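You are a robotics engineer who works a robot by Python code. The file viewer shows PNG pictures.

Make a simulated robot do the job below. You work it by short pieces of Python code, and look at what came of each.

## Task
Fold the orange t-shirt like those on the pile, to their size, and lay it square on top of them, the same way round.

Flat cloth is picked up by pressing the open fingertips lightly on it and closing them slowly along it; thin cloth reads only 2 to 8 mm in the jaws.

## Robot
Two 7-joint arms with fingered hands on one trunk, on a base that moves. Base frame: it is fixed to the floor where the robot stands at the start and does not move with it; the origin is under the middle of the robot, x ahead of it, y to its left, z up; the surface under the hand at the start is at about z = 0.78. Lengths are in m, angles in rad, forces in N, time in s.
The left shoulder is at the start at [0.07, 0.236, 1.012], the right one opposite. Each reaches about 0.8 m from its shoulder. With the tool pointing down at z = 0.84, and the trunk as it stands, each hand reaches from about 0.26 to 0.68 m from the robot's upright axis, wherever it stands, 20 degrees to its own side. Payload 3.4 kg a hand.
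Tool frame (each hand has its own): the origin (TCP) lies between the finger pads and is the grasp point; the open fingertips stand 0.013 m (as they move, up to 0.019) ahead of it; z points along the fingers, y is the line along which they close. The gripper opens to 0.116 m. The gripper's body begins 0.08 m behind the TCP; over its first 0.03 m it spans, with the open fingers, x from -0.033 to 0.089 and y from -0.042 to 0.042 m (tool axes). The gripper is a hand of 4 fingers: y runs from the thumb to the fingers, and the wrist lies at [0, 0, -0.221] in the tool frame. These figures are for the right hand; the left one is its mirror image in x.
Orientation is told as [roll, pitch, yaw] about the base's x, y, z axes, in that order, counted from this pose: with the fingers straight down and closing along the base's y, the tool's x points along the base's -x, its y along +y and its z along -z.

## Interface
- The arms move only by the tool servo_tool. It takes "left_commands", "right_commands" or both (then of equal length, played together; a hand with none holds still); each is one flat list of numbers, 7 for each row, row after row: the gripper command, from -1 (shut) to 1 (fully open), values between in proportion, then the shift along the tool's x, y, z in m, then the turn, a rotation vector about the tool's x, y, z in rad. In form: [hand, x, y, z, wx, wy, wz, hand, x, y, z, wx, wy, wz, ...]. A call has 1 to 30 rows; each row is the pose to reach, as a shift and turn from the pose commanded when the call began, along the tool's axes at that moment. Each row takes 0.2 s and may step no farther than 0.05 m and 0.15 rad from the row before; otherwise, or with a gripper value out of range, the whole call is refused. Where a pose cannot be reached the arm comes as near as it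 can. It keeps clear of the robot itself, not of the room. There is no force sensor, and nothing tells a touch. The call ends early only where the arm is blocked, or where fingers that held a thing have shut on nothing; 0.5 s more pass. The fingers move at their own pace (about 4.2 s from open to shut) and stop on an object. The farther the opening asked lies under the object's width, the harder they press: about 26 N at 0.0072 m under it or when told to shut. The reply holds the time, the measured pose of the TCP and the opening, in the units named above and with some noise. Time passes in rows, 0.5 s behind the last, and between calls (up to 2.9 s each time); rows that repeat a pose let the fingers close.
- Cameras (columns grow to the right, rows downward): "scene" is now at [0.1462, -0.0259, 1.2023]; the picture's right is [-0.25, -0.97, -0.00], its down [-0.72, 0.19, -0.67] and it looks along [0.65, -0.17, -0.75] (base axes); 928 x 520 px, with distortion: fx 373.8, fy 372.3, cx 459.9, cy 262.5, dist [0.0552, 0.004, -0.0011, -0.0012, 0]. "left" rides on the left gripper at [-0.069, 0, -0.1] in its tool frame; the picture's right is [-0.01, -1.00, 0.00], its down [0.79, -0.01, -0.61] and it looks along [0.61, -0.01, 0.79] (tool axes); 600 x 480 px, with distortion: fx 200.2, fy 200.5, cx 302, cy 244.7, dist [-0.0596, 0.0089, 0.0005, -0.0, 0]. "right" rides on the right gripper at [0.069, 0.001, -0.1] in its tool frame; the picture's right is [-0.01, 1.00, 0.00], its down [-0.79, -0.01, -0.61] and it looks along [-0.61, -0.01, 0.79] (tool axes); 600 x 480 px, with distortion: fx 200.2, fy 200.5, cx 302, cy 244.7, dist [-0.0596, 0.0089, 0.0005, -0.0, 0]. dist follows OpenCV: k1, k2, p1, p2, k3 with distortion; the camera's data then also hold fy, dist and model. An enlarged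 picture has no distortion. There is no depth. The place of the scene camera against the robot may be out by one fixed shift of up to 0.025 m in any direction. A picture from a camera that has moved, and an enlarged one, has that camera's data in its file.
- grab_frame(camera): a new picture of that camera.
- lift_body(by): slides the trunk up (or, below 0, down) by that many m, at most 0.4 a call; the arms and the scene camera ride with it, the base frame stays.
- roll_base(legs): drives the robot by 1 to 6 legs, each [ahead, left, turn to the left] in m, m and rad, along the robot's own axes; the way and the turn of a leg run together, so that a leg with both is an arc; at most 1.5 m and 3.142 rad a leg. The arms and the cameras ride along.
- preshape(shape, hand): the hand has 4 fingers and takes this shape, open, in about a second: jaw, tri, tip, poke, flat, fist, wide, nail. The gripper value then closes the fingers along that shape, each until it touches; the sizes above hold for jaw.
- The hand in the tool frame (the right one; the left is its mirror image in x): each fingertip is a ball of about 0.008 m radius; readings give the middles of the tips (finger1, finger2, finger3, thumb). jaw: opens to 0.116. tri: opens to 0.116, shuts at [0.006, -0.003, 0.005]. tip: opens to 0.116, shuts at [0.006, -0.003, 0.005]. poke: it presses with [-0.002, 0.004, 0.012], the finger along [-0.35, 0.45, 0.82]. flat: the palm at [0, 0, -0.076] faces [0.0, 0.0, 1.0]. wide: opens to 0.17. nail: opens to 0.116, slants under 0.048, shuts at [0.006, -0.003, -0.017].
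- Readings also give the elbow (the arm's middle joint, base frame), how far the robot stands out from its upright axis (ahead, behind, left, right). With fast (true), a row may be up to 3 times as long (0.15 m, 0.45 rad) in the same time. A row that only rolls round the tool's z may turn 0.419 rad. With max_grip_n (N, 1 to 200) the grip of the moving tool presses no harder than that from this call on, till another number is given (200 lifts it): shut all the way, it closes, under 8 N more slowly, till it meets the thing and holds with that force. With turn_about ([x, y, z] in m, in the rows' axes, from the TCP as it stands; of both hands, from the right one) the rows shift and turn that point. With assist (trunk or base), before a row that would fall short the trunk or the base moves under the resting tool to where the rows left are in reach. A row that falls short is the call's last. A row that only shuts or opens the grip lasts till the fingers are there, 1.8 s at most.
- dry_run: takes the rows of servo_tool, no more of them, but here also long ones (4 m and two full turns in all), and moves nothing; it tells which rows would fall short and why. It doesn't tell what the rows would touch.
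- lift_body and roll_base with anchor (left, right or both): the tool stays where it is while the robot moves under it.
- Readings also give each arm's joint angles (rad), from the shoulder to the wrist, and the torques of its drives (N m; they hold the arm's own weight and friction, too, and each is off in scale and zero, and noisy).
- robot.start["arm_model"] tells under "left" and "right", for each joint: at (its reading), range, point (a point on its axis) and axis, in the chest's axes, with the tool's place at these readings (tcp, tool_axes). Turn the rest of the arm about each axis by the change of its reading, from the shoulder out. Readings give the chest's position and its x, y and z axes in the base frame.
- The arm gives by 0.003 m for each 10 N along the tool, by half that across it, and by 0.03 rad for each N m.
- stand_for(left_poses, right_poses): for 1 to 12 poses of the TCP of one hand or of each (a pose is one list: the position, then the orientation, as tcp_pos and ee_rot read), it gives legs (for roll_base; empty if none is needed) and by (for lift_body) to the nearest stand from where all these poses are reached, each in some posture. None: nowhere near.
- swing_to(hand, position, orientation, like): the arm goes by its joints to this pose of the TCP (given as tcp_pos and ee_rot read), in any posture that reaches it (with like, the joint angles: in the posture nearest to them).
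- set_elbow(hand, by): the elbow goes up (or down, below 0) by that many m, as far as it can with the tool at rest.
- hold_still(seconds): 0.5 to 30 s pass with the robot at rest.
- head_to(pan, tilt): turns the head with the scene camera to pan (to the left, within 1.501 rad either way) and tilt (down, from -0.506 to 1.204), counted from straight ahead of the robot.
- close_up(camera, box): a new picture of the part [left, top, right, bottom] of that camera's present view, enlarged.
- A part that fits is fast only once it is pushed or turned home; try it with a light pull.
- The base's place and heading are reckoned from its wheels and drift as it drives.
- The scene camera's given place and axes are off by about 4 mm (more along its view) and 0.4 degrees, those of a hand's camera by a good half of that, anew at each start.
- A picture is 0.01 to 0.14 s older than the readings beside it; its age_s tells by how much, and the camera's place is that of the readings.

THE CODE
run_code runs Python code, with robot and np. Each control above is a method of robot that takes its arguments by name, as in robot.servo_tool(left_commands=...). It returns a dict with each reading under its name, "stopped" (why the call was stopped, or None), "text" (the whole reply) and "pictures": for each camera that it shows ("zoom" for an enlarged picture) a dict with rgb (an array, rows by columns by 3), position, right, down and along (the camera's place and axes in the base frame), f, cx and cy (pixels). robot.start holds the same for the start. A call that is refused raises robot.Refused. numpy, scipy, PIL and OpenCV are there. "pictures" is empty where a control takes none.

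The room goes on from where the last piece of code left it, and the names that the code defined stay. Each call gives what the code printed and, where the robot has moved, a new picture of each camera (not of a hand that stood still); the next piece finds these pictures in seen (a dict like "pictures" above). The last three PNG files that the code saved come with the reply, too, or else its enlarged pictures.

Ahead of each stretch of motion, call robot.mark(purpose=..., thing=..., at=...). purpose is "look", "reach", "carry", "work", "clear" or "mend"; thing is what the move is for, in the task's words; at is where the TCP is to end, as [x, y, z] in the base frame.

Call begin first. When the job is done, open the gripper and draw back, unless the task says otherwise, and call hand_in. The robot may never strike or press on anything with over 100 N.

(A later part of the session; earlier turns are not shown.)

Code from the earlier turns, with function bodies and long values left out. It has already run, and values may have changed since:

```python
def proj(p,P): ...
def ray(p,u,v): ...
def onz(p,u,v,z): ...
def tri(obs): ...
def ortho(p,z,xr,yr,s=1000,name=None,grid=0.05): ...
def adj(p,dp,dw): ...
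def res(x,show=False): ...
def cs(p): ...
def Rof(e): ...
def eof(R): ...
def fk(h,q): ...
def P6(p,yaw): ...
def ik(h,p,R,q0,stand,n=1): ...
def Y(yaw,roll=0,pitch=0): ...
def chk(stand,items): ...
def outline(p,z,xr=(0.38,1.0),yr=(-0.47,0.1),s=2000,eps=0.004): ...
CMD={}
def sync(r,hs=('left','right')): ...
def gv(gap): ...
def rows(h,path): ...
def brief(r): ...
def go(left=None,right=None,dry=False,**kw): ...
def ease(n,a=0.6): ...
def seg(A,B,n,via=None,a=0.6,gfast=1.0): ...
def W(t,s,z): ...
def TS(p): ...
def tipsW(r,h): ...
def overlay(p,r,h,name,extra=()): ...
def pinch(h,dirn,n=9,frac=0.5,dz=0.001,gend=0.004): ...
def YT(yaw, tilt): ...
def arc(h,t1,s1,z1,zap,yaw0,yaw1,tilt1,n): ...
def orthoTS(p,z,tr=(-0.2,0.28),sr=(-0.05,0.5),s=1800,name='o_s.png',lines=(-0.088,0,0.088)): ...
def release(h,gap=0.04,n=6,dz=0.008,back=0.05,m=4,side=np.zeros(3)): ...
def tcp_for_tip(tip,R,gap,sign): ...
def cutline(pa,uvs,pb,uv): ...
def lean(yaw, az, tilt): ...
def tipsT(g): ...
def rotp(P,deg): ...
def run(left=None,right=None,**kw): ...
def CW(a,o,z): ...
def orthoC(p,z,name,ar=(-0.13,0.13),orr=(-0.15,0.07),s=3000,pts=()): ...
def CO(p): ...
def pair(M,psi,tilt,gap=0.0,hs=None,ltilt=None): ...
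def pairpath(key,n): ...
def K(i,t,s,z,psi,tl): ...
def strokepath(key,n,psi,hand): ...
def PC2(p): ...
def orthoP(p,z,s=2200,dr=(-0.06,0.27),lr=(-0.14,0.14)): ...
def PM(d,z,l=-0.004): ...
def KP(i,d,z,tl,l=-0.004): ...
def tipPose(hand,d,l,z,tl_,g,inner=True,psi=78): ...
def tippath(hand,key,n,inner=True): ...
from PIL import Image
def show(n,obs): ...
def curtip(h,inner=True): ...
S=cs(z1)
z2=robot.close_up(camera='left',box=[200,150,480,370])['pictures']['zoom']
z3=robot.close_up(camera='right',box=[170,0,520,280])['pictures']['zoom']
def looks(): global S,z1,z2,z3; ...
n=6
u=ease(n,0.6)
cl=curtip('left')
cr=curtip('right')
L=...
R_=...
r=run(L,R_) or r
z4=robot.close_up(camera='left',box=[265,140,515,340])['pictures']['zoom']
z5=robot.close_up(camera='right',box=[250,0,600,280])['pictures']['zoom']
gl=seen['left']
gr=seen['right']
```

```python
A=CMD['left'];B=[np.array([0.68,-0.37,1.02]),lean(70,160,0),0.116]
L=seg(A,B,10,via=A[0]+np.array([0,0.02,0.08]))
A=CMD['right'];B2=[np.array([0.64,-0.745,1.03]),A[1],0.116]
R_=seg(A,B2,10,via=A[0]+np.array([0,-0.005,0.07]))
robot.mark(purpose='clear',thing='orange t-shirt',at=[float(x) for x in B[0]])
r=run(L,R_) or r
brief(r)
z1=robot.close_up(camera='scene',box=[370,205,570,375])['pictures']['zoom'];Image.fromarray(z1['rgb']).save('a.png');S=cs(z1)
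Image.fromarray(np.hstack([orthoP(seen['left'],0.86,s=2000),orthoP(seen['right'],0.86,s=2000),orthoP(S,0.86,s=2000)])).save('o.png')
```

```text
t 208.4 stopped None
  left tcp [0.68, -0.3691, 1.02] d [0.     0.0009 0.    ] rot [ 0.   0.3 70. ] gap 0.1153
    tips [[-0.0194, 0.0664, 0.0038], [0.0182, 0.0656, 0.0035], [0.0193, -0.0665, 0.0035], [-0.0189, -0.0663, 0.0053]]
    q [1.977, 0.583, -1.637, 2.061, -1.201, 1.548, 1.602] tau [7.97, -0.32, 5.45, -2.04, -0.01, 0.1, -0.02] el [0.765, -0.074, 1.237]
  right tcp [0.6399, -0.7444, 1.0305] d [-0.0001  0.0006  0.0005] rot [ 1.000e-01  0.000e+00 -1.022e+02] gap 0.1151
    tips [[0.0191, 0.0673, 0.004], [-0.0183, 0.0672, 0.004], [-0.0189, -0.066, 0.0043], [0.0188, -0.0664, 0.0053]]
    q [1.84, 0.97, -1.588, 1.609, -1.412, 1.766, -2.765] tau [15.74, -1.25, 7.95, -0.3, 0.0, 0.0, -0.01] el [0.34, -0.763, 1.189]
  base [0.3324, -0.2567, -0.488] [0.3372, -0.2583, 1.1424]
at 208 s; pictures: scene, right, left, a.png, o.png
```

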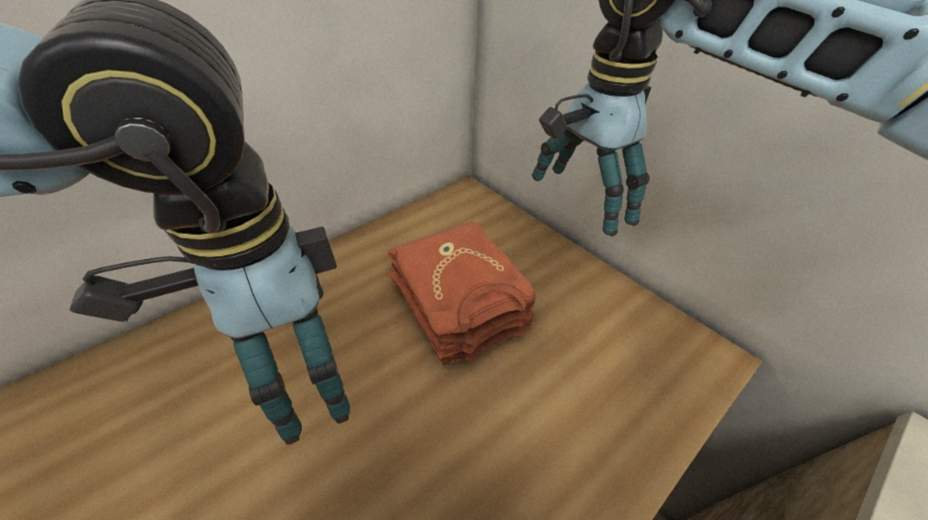

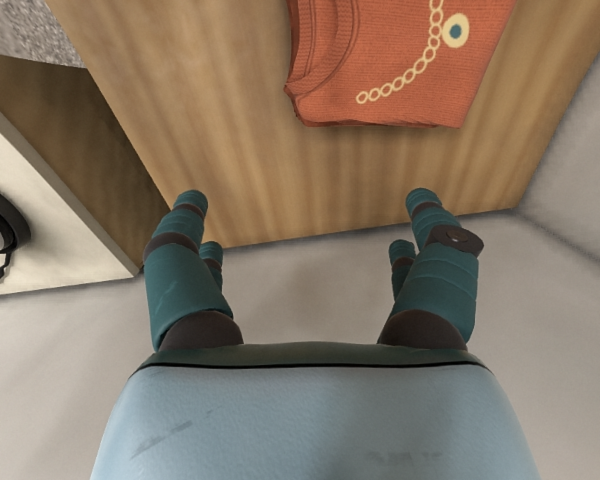

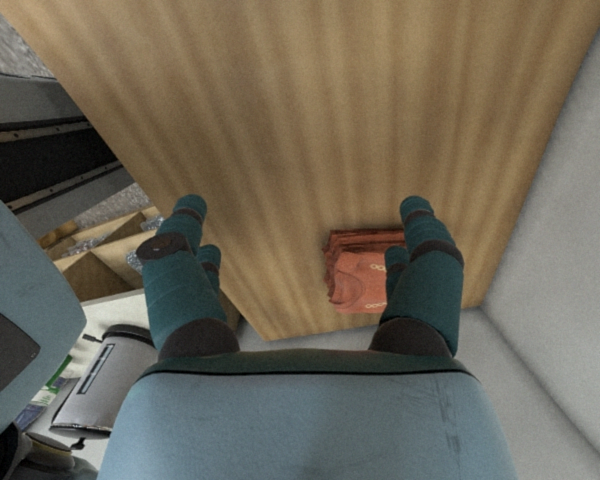

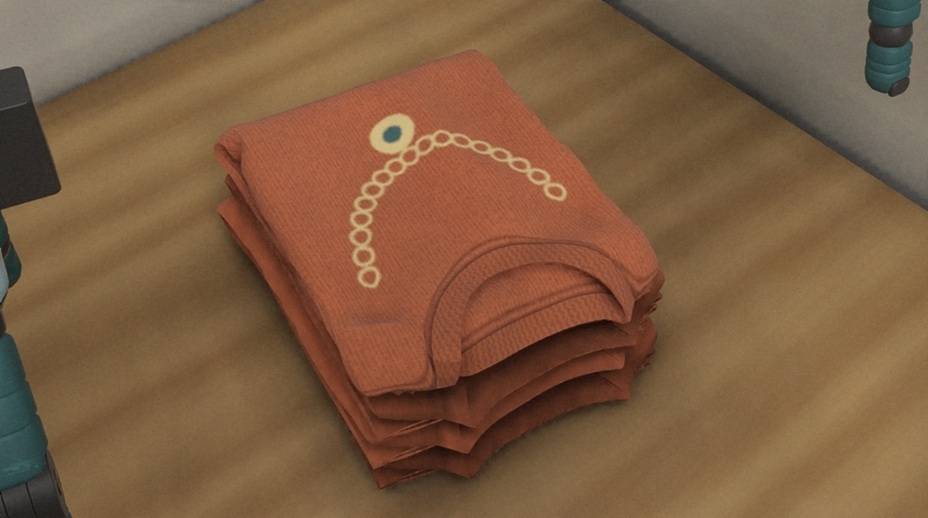

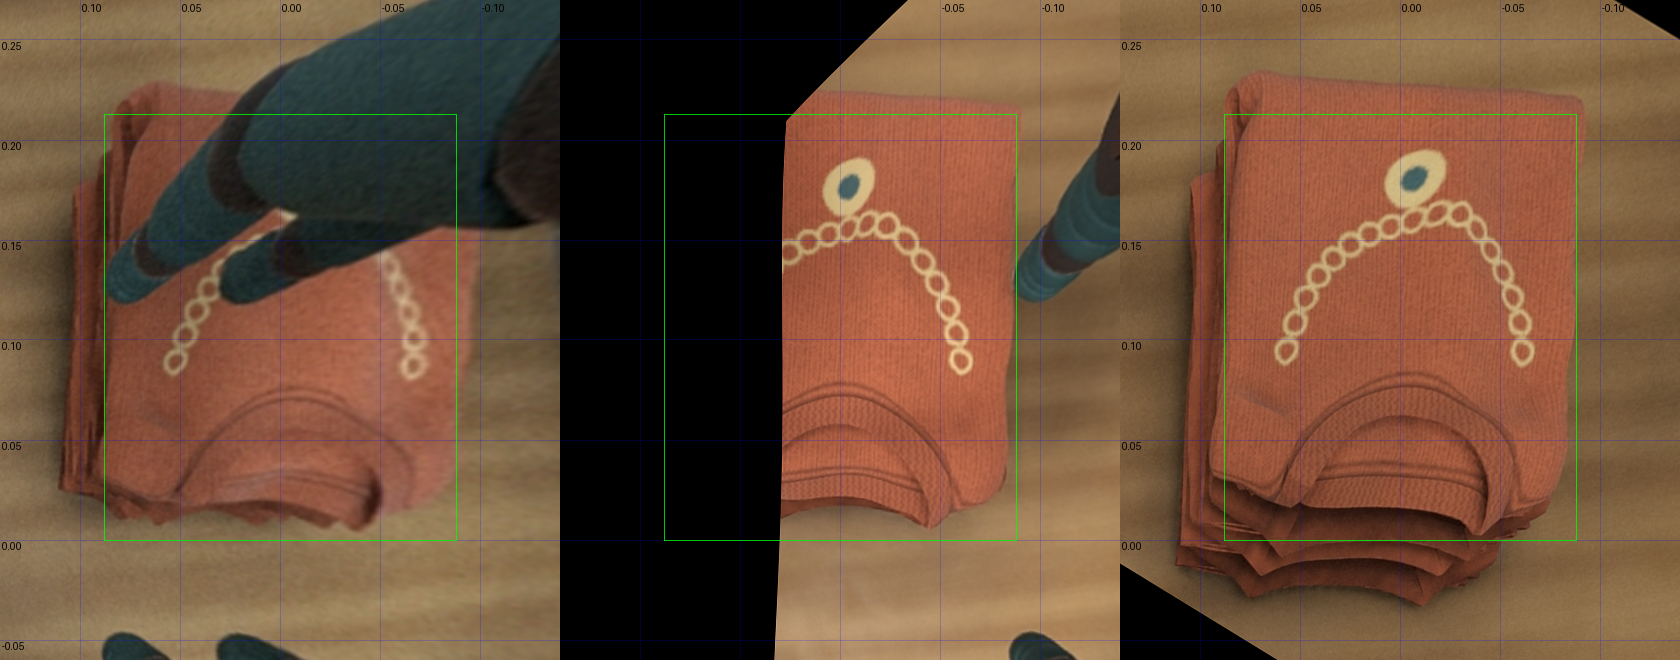

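```python
zr=robot.close_up(camera='right',box=[270,0,530,160])['pictures']['zoom'];Image.fromarray(zr['rgb']).save('b.png')
zl=robot.close_up(camera='left',box=[305,215,425,325])['pictures']['zoom'];Image.fromarray(zl['rgb']).save('c.png')
g=robot.grab_frame(camera='right')['pictures']['right']
Image.fromarray(orthoP(g,0.86,s=2000)).save('o.png')
for n,uv,z in [('fold L',(228,133),0.868),('fold R',(480,50),0.867),('shoulder L',(362,392),0.855),('shoulder R',(658,272),0.858),('collar L',(452,386),0.855),('collar R',(627,320),0.854)]:
    print(n,PC2(onz(S,*uv,z)).round(3))
```

```text
fold L [0.223 0.077]
fold R [ 0.211 -0.088]
shoulder L [0.039 0.093]
shoulder R [ 0.021 -0.074]
collar L [0.019 0.054]
collar R [ 0.007 -0.043]
at 208 s; pictures: b.png, c.png, o.png
```

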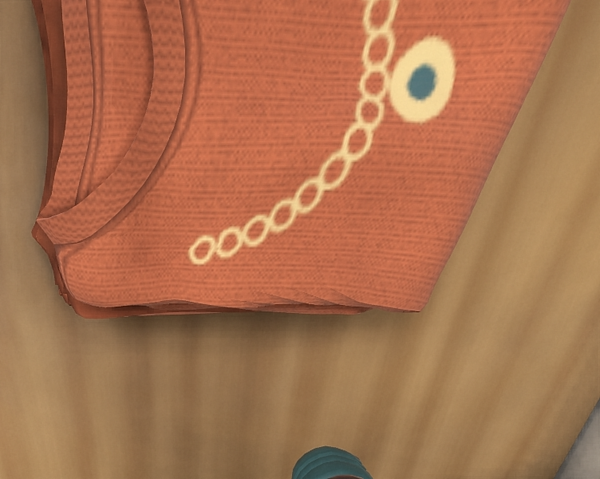

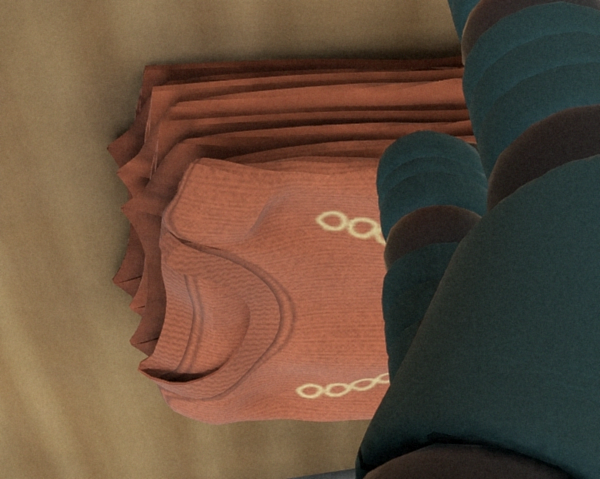

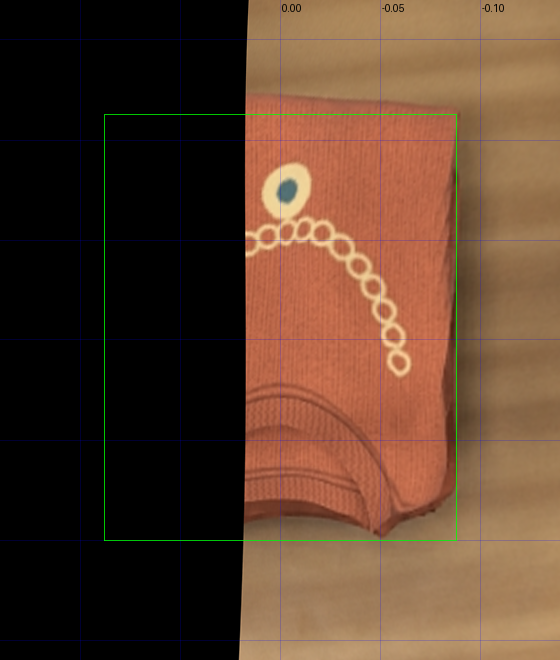

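Request:
hand_in()

```text
Handed in.
```

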